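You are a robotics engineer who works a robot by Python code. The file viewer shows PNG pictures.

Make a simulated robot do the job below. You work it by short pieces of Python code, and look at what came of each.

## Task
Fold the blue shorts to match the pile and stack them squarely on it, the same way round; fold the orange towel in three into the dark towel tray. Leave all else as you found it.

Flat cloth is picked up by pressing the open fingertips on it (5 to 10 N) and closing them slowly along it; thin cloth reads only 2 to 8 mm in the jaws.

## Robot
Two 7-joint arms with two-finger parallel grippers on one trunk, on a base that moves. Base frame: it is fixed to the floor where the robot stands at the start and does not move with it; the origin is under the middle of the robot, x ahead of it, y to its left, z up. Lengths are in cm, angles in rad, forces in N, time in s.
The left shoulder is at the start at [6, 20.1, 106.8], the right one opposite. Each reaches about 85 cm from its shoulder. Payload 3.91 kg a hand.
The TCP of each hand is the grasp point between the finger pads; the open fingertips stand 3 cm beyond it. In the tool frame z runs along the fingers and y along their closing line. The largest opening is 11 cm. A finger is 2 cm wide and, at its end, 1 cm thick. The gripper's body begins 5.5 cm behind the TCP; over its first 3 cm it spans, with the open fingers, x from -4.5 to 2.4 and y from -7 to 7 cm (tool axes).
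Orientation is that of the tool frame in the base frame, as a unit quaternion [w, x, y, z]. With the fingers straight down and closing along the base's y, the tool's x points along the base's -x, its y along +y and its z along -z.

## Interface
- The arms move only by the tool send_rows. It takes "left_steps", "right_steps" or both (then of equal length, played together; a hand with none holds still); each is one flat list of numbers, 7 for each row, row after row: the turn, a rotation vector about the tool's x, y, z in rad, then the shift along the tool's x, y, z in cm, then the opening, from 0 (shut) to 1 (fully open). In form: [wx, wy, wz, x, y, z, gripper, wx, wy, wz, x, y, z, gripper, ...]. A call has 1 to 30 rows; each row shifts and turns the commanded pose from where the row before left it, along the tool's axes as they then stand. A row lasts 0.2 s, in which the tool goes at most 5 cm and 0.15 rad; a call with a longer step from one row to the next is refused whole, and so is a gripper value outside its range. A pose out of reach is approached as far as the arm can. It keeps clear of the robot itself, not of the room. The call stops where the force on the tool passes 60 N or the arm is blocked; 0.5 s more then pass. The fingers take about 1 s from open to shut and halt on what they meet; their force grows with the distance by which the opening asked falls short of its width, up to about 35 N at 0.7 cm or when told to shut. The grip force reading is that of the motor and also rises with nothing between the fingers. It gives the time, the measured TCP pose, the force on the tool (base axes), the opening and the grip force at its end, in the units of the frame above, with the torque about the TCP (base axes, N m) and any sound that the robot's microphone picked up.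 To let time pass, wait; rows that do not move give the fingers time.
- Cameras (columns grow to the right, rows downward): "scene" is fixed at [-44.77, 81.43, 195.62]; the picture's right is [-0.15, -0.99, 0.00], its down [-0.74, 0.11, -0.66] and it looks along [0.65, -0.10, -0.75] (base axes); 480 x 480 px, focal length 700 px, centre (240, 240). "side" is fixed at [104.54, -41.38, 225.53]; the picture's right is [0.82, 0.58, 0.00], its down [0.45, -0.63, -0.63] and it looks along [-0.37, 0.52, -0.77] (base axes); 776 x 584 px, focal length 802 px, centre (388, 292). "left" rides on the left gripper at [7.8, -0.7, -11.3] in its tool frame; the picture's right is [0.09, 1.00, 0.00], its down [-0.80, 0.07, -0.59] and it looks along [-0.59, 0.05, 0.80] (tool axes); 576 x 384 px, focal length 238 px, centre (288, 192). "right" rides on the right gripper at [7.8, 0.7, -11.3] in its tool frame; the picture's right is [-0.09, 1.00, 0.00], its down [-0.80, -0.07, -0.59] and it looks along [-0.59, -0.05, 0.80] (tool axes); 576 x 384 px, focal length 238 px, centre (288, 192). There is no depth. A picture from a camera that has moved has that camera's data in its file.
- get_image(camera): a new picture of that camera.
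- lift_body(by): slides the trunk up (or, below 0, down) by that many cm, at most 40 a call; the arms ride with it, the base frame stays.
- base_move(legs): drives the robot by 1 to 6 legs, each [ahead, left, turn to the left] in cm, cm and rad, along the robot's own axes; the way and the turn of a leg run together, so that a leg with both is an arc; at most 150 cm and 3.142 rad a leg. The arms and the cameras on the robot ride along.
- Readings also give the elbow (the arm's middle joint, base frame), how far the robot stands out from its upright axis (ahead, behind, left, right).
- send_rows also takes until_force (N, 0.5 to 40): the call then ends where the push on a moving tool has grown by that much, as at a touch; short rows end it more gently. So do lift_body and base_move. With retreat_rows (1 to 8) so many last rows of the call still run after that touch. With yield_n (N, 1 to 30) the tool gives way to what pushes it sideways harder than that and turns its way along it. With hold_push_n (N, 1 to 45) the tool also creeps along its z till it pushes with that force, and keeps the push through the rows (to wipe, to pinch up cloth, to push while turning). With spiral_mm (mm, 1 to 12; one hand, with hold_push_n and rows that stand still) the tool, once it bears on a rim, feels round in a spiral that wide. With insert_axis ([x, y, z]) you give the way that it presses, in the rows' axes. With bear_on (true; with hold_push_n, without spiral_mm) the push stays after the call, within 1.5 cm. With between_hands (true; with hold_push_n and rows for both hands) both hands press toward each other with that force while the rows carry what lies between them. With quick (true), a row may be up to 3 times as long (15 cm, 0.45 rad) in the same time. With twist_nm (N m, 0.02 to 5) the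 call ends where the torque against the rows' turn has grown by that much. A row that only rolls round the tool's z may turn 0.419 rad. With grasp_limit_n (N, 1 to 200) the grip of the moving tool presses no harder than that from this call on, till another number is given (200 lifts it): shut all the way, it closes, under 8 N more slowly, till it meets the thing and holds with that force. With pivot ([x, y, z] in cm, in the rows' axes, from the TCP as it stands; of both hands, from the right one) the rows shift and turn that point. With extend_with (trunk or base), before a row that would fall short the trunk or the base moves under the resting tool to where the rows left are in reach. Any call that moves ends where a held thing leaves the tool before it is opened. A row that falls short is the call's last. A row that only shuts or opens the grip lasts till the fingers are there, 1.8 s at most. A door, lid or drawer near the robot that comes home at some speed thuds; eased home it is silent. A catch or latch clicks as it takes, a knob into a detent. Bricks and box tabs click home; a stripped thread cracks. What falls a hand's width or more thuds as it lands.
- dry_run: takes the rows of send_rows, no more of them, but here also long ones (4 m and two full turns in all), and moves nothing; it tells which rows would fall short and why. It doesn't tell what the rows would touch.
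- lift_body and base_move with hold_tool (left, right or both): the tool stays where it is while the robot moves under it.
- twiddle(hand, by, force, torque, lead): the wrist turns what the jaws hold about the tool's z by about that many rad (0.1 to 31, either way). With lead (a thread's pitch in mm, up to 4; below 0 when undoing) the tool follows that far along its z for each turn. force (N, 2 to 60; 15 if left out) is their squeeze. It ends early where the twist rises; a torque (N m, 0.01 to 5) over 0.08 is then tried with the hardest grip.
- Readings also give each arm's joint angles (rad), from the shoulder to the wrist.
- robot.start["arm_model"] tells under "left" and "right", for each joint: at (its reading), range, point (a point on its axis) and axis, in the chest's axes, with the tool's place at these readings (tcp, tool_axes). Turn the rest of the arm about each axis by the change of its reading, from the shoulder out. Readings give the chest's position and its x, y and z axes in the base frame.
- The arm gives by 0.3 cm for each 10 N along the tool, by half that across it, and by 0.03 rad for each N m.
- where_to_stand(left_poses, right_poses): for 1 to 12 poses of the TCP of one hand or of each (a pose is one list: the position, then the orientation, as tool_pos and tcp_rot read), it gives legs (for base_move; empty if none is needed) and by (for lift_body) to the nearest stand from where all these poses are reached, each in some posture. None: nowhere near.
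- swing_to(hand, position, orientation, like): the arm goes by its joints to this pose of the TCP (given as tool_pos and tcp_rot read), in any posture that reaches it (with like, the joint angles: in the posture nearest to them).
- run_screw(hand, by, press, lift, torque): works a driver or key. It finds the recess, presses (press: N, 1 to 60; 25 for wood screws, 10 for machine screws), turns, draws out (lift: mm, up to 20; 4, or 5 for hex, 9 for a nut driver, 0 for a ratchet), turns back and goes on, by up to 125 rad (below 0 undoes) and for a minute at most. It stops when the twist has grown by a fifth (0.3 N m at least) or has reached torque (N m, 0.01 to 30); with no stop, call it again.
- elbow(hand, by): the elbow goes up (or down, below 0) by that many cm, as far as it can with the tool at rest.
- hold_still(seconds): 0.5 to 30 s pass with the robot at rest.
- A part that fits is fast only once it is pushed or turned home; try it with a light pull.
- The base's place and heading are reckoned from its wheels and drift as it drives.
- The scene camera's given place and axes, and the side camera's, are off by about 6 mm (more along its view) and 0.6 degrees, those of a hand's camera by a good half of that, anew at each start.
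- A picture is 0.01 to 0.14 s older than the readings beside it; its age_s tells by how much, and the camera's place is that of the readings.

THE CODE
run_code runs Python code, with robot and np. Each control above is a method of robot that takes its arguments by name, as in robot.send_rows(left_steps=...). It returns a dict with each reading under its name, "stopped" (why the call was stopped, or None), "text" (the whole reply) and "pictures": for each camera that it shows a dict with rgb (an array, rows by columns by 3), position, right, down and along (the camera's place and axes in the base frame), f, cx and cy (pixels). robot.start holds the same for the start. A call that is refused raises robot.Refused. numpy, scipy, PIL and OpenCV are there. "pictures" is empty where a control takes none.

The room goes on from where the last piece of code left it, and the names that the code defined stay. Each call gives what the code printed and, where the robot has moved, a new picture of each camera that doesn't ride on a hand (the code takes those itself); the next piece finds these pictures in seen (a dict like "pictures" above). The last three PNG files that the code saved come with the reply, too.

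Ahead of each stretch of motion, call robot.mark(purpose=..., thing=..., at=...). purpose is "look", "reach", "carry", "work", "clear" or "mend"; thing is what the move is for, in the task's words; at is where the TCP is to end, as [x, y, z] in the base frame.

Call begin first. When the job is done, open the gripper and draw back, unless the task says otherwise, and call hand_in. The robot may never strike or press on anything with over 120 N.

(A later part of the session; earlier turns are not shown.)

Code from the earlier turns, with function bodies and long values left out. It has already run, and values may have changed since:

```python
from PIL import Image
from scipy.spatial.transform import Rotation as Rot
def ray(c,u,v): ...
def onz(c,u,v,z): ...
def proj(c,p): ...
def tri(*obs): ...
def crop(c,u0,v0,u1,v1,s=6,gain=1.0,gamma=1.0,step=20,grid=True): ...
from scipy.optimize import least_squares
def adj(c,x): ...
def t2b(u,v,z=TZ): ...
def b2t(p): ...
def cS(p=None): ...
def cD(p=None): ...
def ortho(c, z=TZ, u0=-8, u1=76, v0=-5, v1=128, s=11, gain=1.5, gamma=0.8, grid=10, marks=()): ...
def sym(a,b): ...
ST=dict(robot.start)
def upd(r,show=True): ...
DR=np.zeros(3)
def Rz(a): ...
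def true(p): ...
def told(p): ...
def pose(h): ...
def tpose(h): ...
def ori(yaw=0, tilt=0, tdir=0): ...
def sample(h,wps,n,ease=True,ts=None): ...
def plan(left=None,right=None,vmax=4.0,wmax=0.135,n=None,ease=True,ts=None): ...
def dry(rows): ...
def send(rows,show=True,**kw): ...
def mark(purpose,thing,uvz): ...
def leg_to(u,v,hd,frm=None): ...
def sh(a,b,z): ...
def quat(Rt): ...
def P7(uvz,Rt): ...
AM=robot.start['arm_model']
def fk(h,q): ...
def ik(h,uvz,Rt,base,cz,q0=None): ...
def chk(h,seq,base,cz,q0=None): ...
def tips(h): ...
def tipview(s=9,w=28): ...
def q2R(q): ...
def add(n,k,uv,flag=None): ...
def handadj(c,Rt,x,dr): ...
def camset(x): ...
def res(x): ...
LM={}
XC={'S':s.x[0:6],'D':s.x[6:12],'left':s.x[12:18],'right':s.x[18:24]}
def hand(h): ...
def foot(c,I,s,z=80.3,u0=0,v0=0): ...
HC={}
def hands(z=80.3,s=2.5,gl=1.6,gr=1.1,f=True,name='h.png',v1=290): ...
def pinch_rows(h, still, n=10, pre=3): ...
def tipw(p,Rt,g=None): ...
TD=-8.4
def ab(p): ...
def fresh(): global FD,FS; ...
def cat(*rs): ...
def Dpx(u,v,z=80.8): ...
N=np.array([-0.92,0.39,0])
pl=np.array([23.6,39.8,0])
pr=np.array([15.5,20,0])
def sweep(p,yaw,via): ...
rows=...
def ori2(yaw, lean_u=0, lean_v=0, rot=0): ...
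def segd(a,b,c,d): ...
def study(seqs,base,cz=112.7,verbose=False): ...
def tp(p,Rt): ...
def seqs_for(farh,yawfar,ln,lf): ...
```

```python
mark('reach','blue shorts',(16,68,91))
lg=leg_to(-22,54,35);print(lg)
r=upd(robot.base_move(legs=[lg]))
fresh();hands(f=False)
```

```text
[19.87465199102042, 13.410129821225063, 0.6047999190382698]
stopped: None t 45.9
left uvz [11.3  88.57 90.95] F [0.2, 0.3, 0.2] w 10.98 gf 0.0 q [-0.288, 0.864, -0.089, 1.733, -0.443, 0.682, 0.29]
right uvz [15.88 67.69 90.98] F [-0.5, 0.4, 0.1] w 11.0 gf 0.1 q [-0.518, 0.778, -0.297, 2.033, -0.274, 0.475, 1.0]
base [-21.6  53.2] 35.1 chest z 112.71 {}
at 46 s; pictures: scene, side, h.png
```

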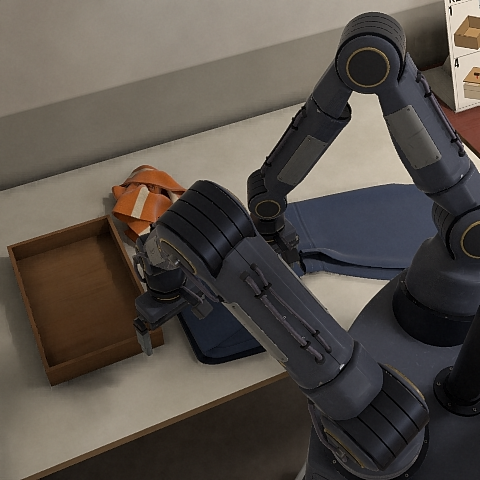

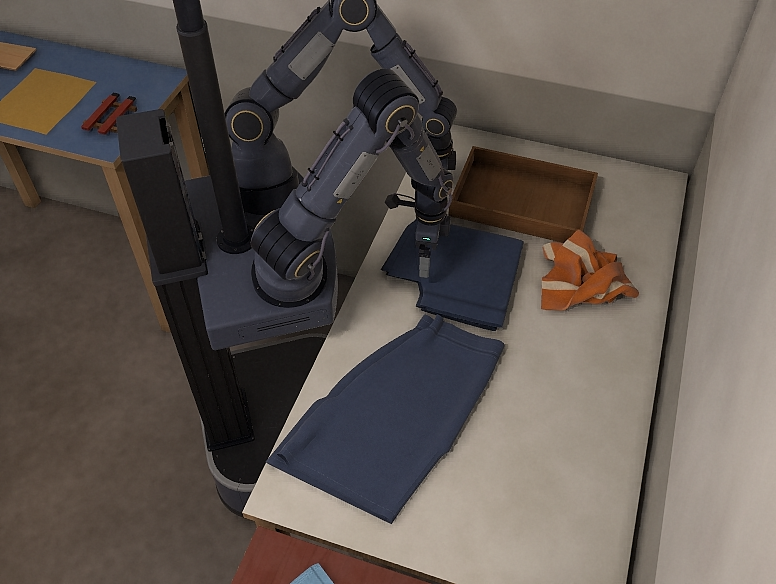

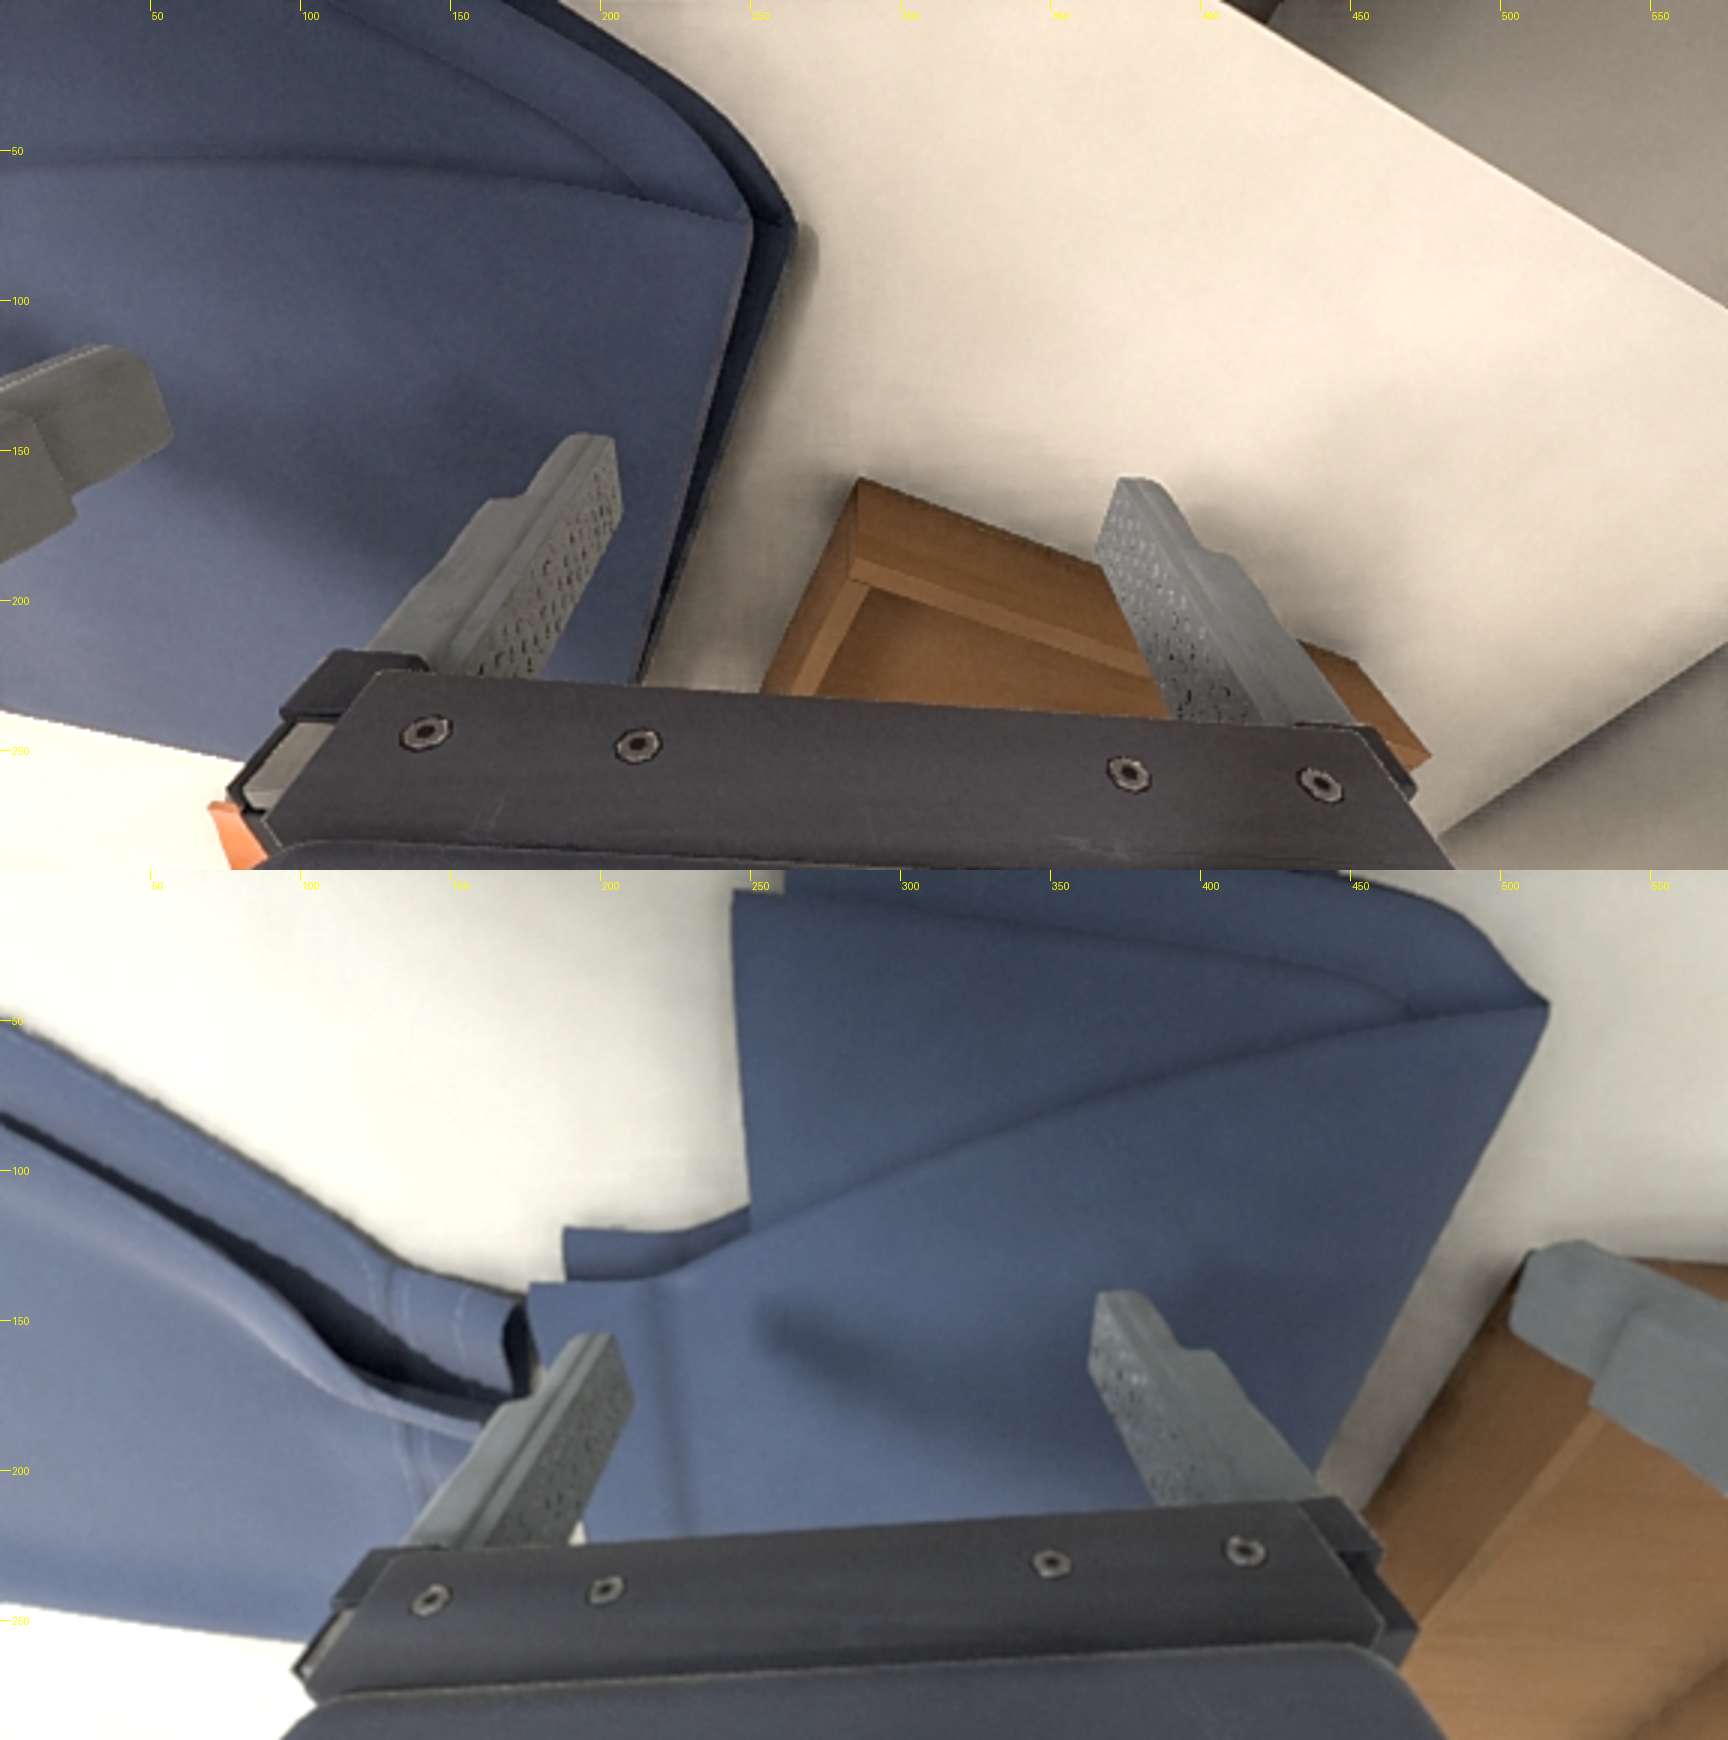

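```python
def register(lst):
    def f(d):
        r=[]
        for c,n,uv in lst:
            cc=handadj(c['told'],c['Rt'],XC[c['h']],d); r+=list(proj(cc,LM[n])-uv)
        return np.r_[r,(d-DR)/[1,1,0.008]]
    r=least_squares(f,DR.copy(),loss='soft_l1');print('drift',DR.round(3),'->',r.x.round(3),r.fun.round(1));DR[:]=r.x
register([(HC['left'],'tray nr bot',(861/3,477/3)),(HC['left'],'tray nr top',(851/3,576/3)),(HC['left'],'tray nl top',(1432/3,756/3)),
 (HC['right'],'pile waist up',(528/3,412/3)),(HC['right'],'pile waist low',(563/3,357/3)),(HC['right'],'pile hem up',(732/3,19/3))])
HC['left']=hand('left');HC['right']=hand('right')
t=tri((HC['left'],752/3,221/3),(HC['right'],1549/3,134/3));print('pile fold near corner',b2t(t[0]),t[1])
a=ortho(FD,81,u0=12,u1=42,v0=40,v1=64,s=28,gain=2.2,grid=2);b=ortho(HC['right'],81,u0=12,u1=42,v0=40,v1=64,s=28,gain=1.3,grid=2)
def side_by(*ims):
    I=Image.new('RGB',(sum(i.width for i in ims),max(i.height for i in ims)));x=0
    for i in ims: I.paste(i,(x,0));x+=i.width
    return I
side_by(a,b).save('a.png')
```

```text
drift [ 0.034 -0.2   -0.003] -> [ 0.059 -0.25  -0.003] [-0.2  0.2  0.9 -5.7 -2.9 -0.3  1.  -0.1 -0.3  0.4 -0.1 -0.   0.  -0.1
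  0.1]
pile fold near corner [ 8.46217598 84.06534409 82.22      ] [array([-0.1,  0.9]), array([ 0.2, -1. ])]
at 46 s; pictures: a.png
```

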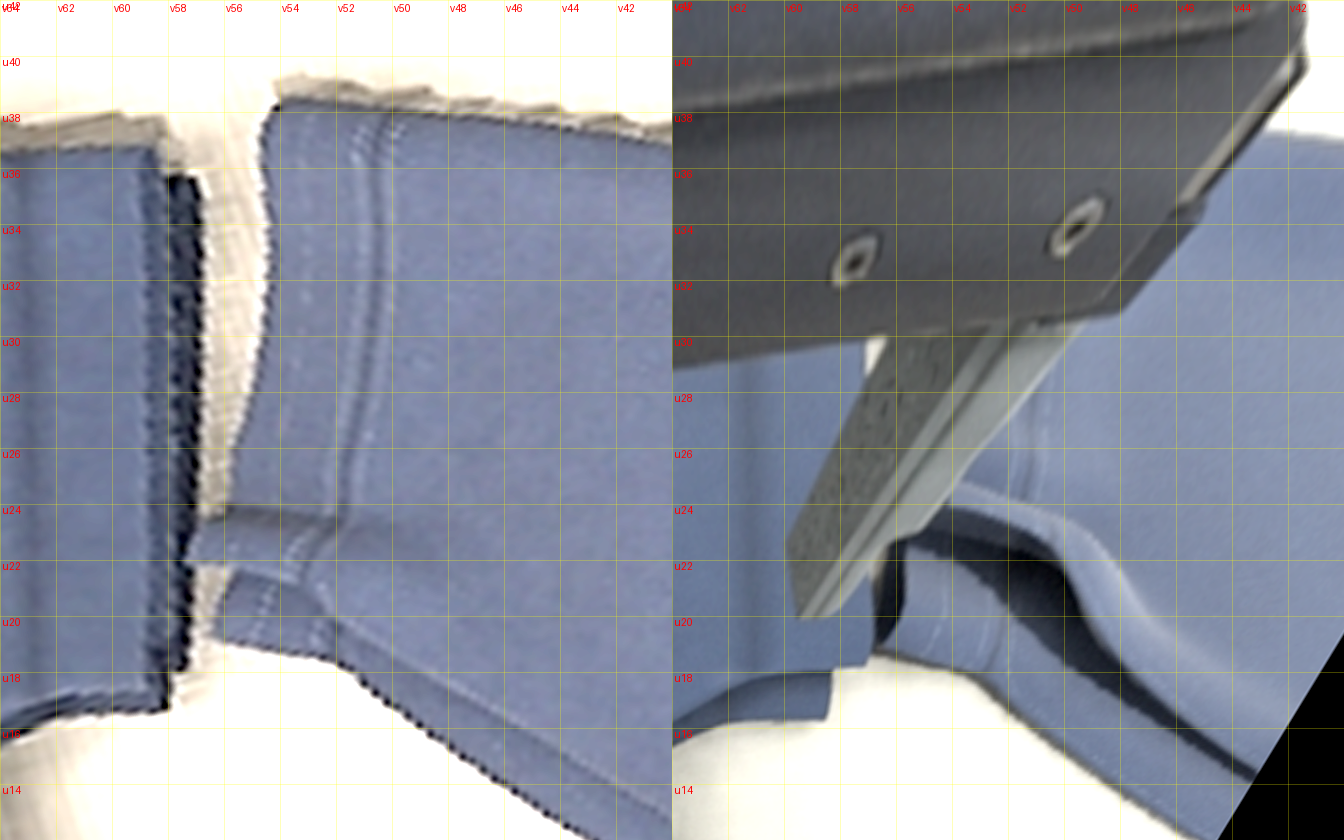

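```python
RL=ori2(0,22,0,-8.4);RR=ori2(0,0,0,-8.4)
rows=plan(left=[tipw((18,68,91),ori2(0,15,0,2),0.6),tipw(sh(-11.2,3.1,86),RL,5/11)],right=[tipw((35,55,89.5),ori2(0,0,0,-4),0.6),tipw(sh(2.6,3.3,86),RR,5/11)],ts=[0.58,1])
dry(rows)
```

```text
13 rows; every row is in reach
at 46 s; pictures: scene, side
```

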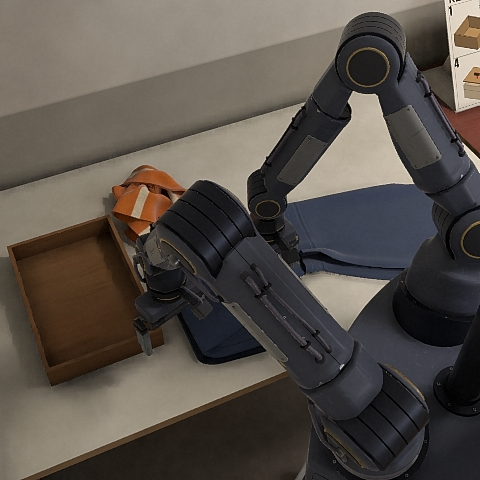

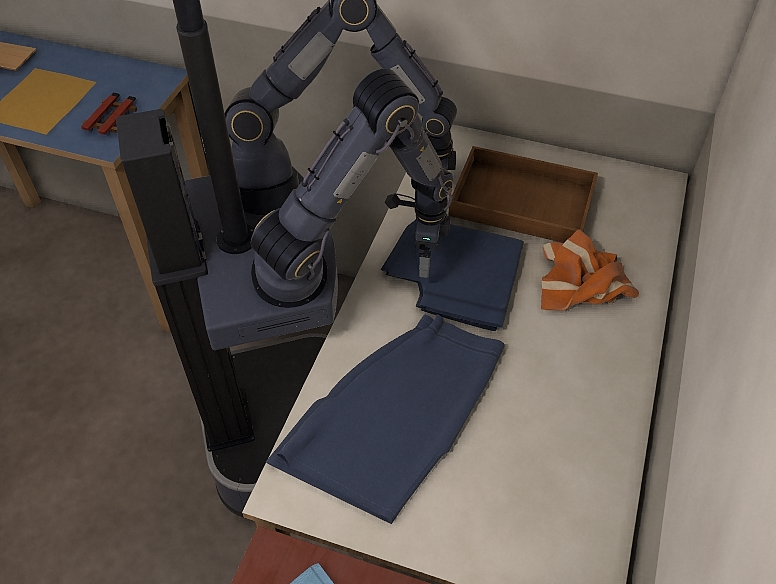

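```python
mark('reach','blue shorts',sh(-0.9,3.3,83.6))
r=send(rows)
fresh();hands(z=80.8)
crop(FD,380,200,580,400,s=6,gain=2.2,gamma=0.8).save('a.png')
```

```text
stopped: None t 49.1
left uvz [25.23 51.97 88.78] F [0.3, 0.9, 0.6] w 5.04 gf 0.1 q [-1.028, 1.307, -0.072, 1.382, -0.52, 0.421, 0.679]
right uvz [39.99 49.98 88.89] F [-0.5, 0.4, 0.2] w 5.0 gf 0.0 q [0.199, 0.778, -0.298, 1.571, -0.175, 0.684, 0.483]
base [-21.6  53.1] 35.1 chest z 112.71 {}
at 49 s; pictures: scene, side, h.png, a.png
```

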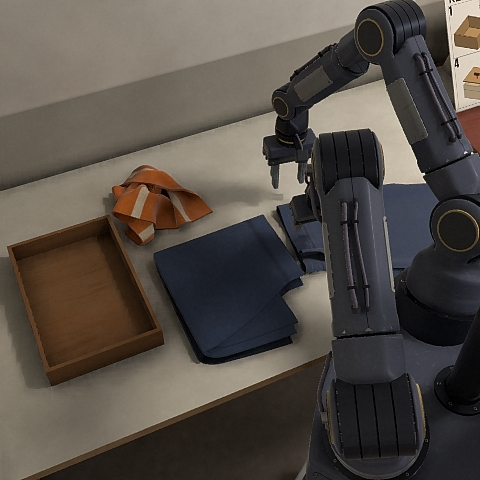

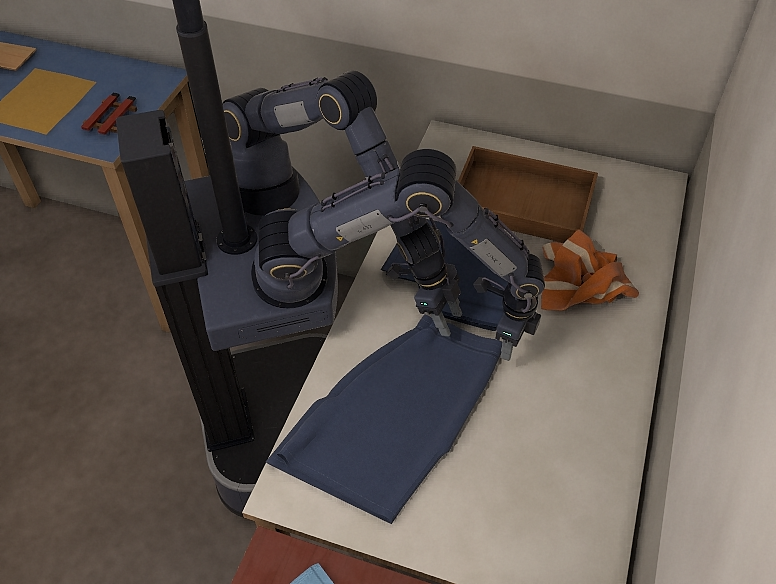

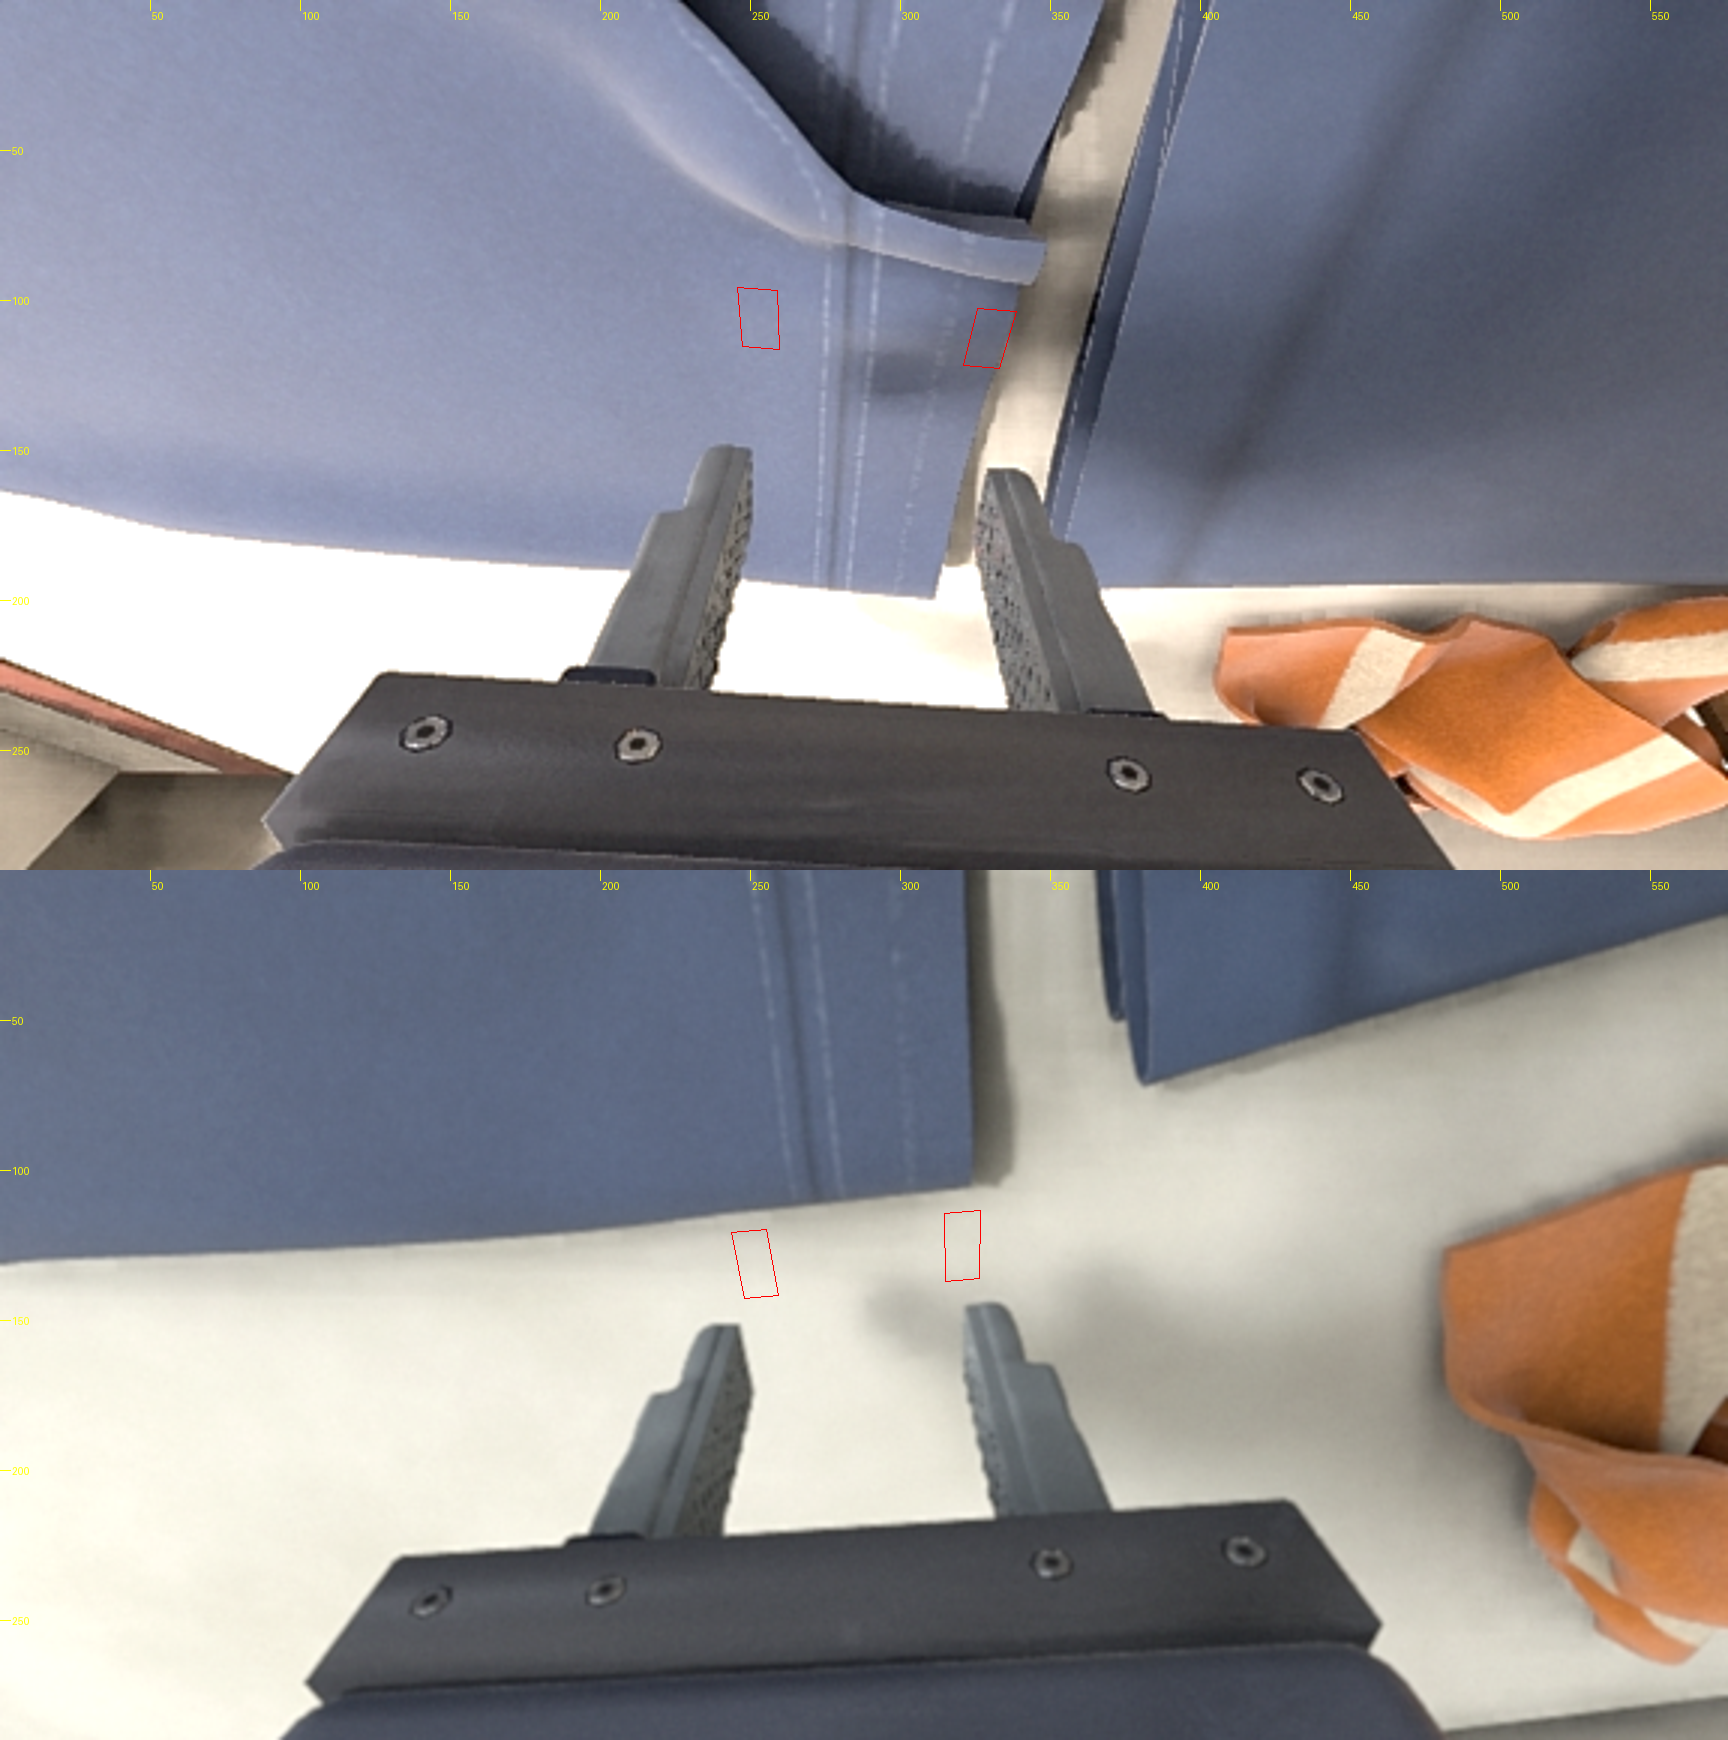

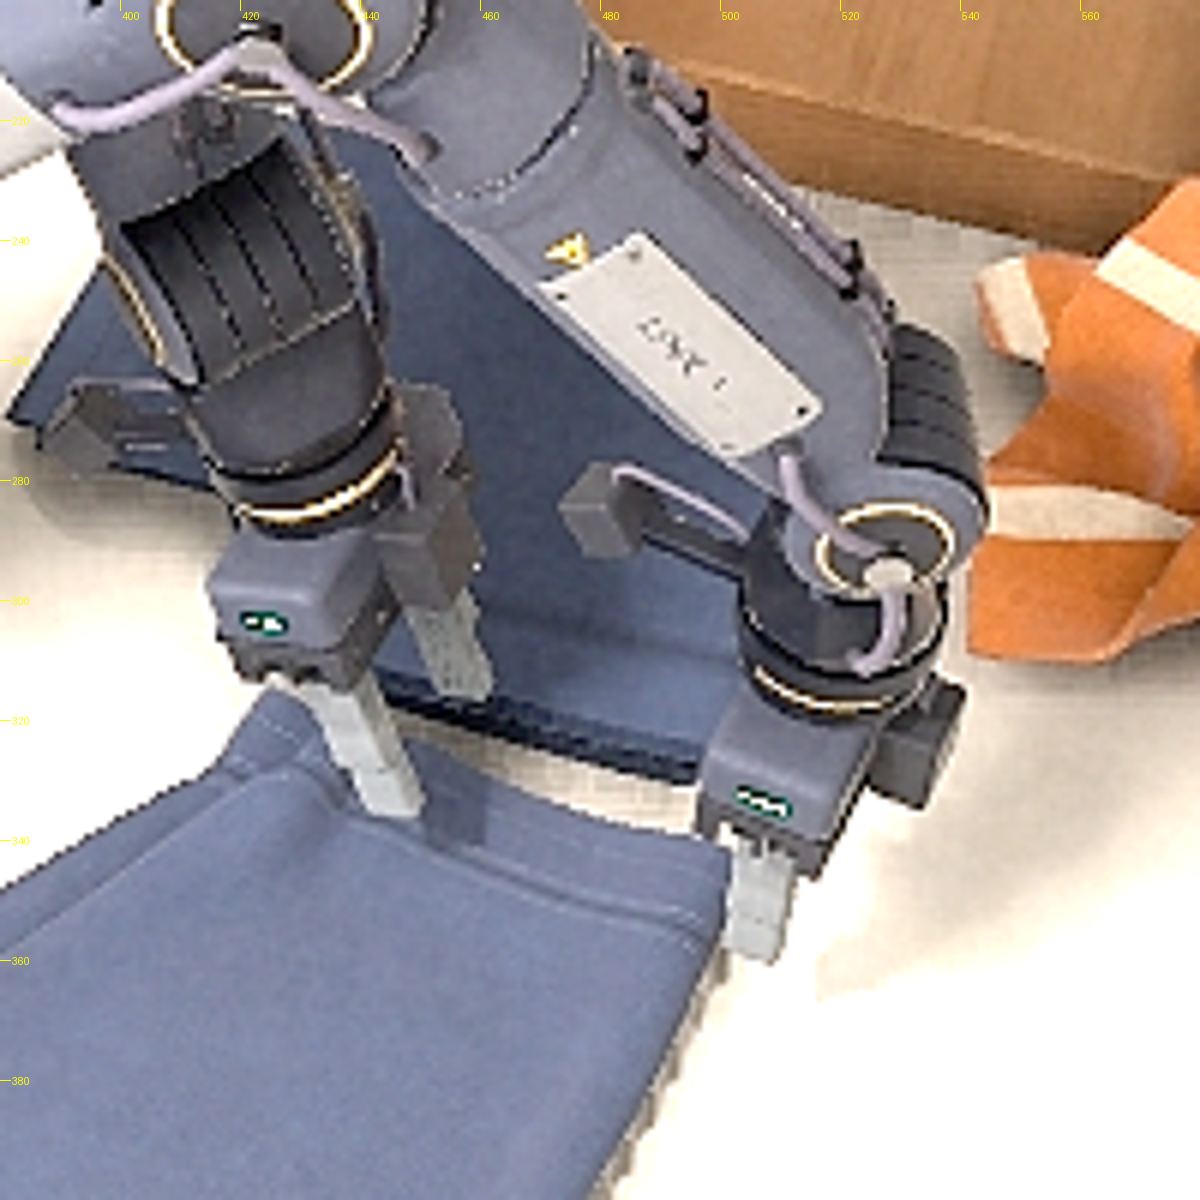

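```python
mark('reach','blue shorts',sh(-1,3.0,83.6))
rows=plan(left=[tipw(sh(-11.3,3.1,83.2),RL),tipw(sh(-12.0,3.1,82.1),RL),tipw(sh(-14.9,3.1,81.8),RL)],right=[tipw(sh(2.0,3.0,84.6),RR),tipw(sh(0.8,3.0,83.8),RR),tipw(sh(-1.0,3.0,82.0),RR)],ts=[0.35,0.55,1],vmax=1.2)
r=send(rows,show=False)
rows=plan(left=[tipw(sh(-15.0,3.1,80.3),RL)],right=[tipw(sh(-1.0,3.0,80.1),RR)],vmax=0.4,ease=False)
r=send(rows,until_force=3)
hands(f=False)
```

```text
stopped: stopped in row 5 (left hand): the force on the tool changed by as much as was asked; the commanded pose now lies on the row's line, as far along as the tool got t 52.7
left uvz [21.5  52.64 83.7 ] F [-0.2, 0.8, 2.4] w 5.04 gf 0.1 q [-1.107, 1.372, -0.173, 1.515, -0.517, 0.223, 0.773]
right uvz [36.35 50.32 83.83] F [-0.5, 0.4, 0.8] w 5.0 gf 1.1 q [0.183, 0.855, -0.321, 1.691, -0.182, 0.49, 0.529]
base [-21.6  53.1] 35.1 chest z 112.71 {}
at 53 s; pictures: scene, side, h.png
```

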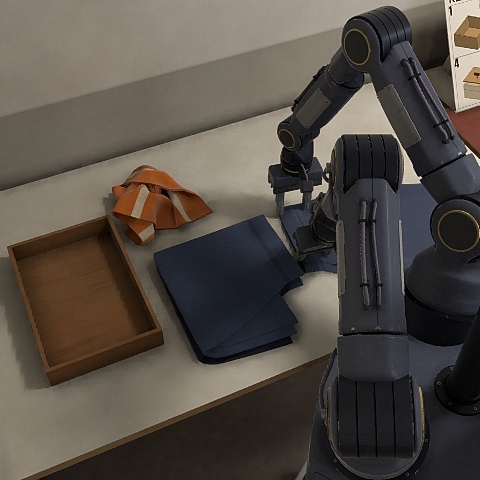

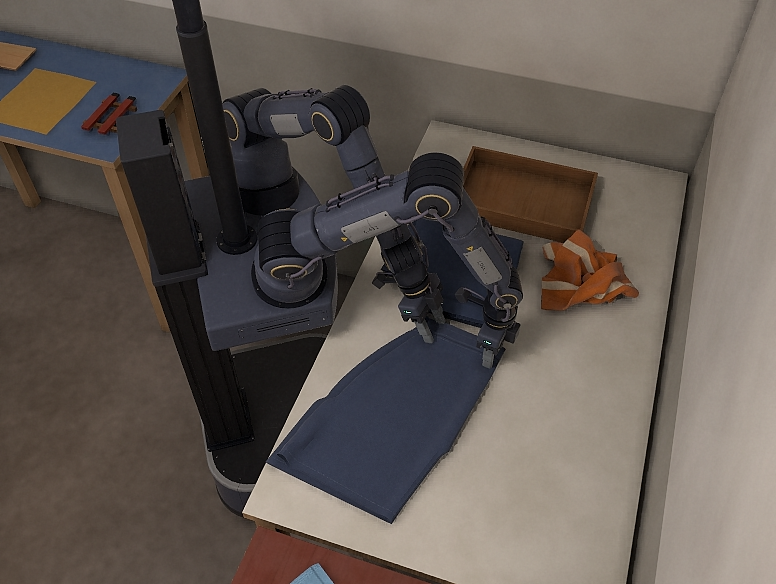

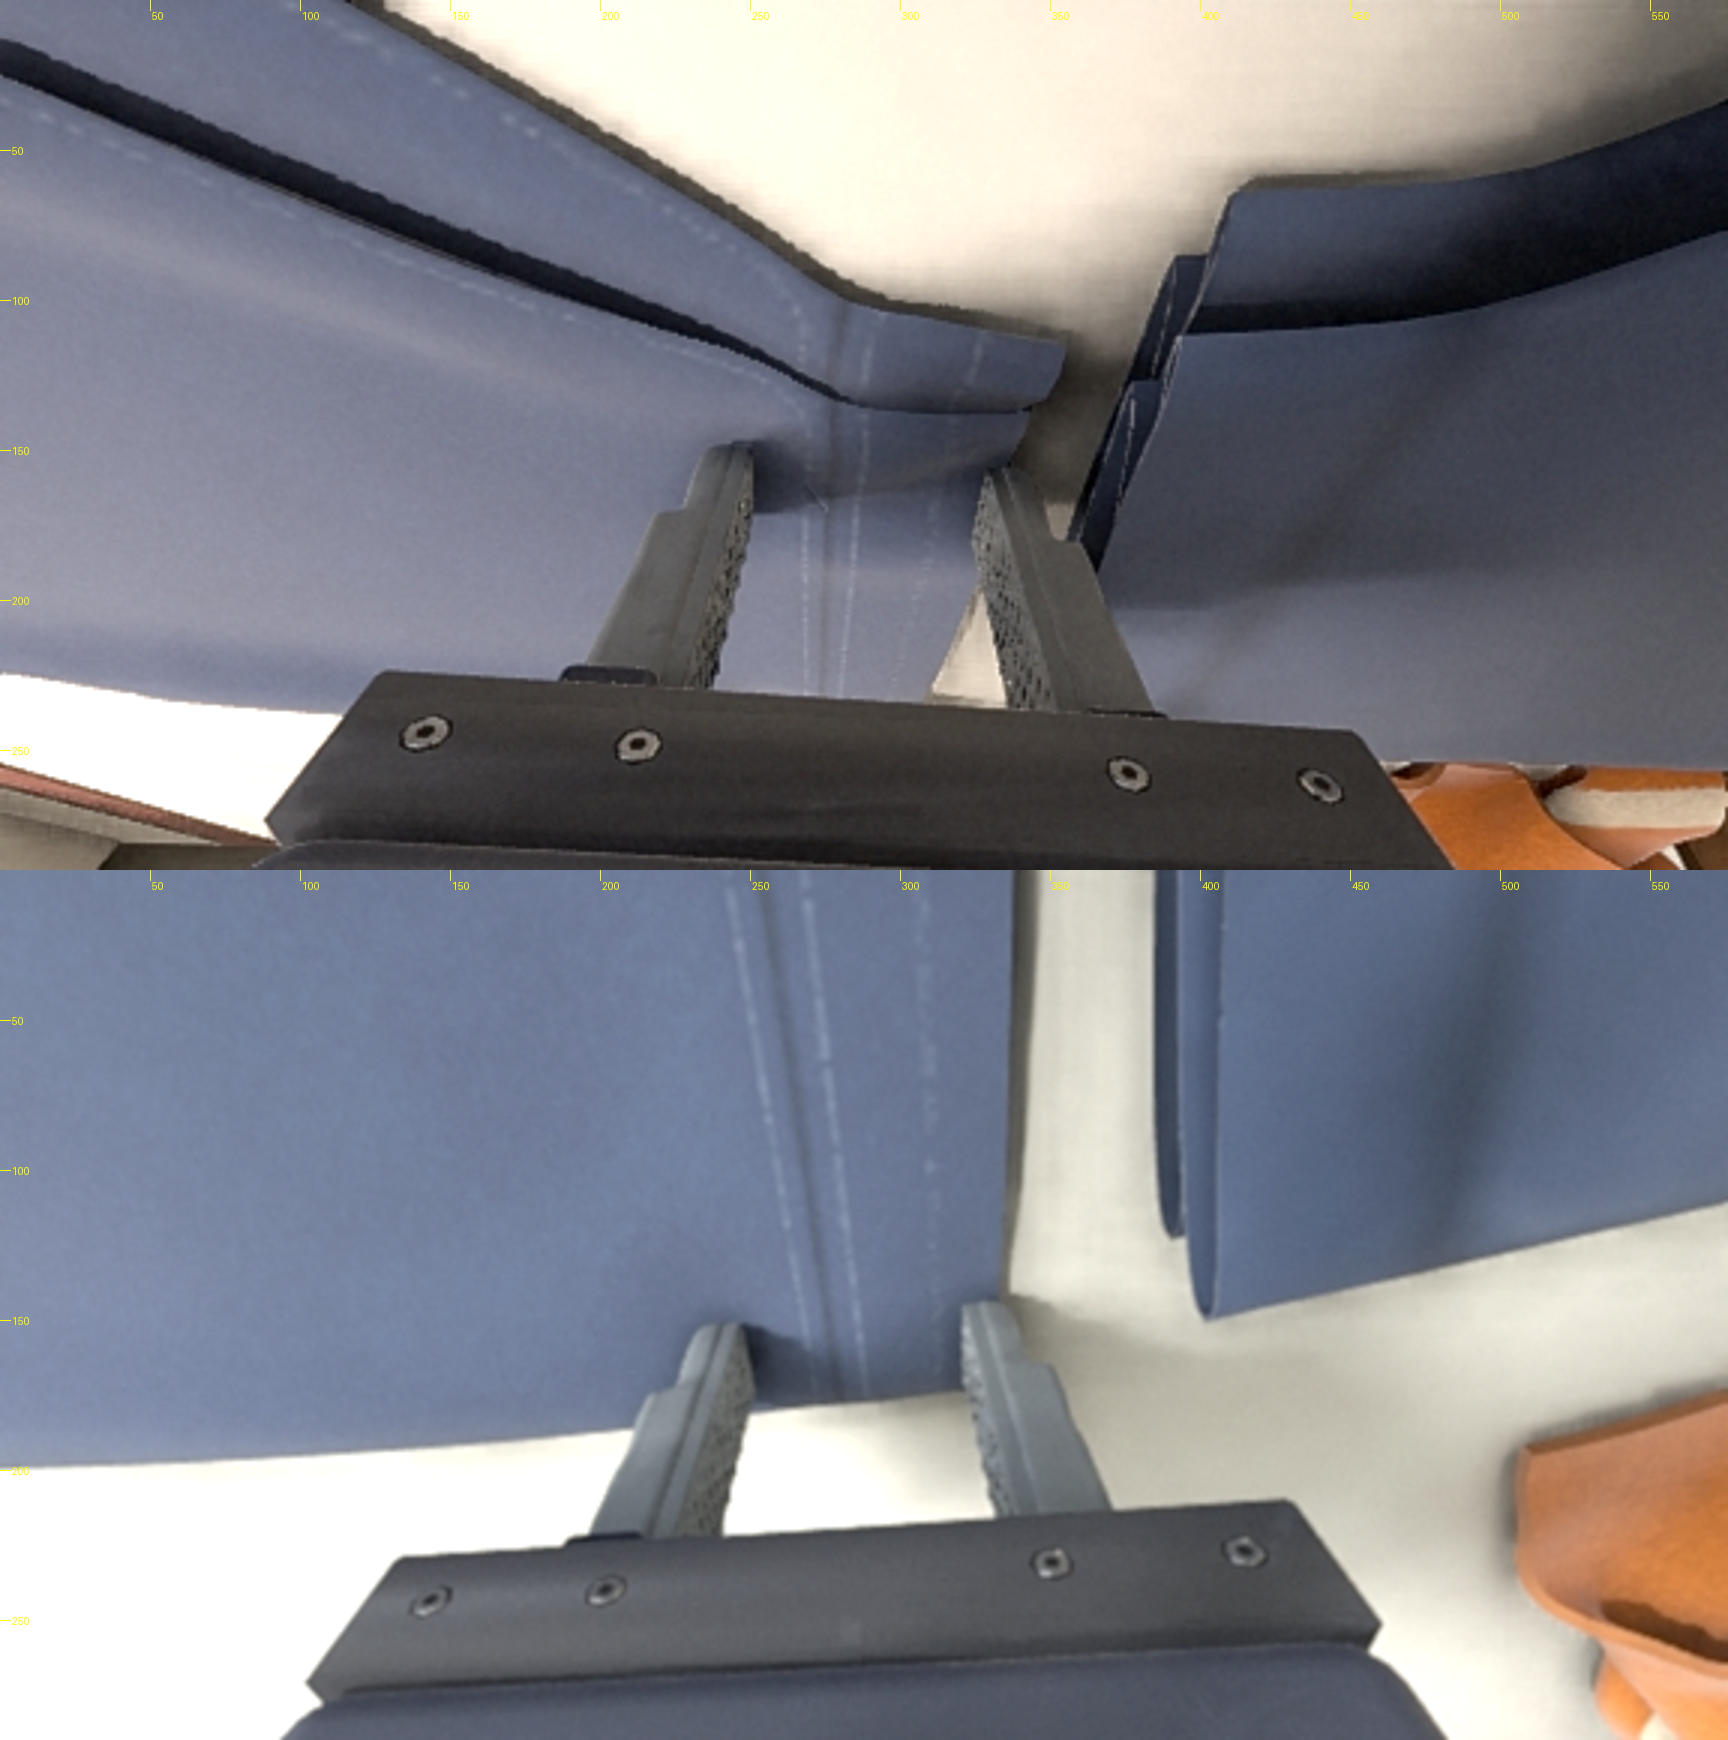

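```python
r=send({'left':pinch_rows('left',-1,pre=5),'right':pinch_rows('right',-1,pre=5)},hold_push_n=8,grasp_limit_n=20)
fresh();hands(f=False)
crop(FD,380,260,540,400,s=8,gain=2.2,gamma=0.8).save('a.png')
```

```text
stopped: None t 56.4
left uvz [21.32 50.19 83.59] F [1.9, 2.9, 8.7] w 1.17 gf 17.5 q [-1.168, 1.401, -0.18, 1.475, -0.49, 0.243, 0.815]
right uvz [35.94 47.97 83.64] F [-2.2, 1.8, 7.9] w 1.08 gf 19.5 q [0.236, 0.833, -0.318, 1.726, -0.19, 0.457, 0.485]
base [-21.6  53.1] 35.1 chest z 112.72 {}
at 56 s; pictures: scene, side, h.png, a.png
```

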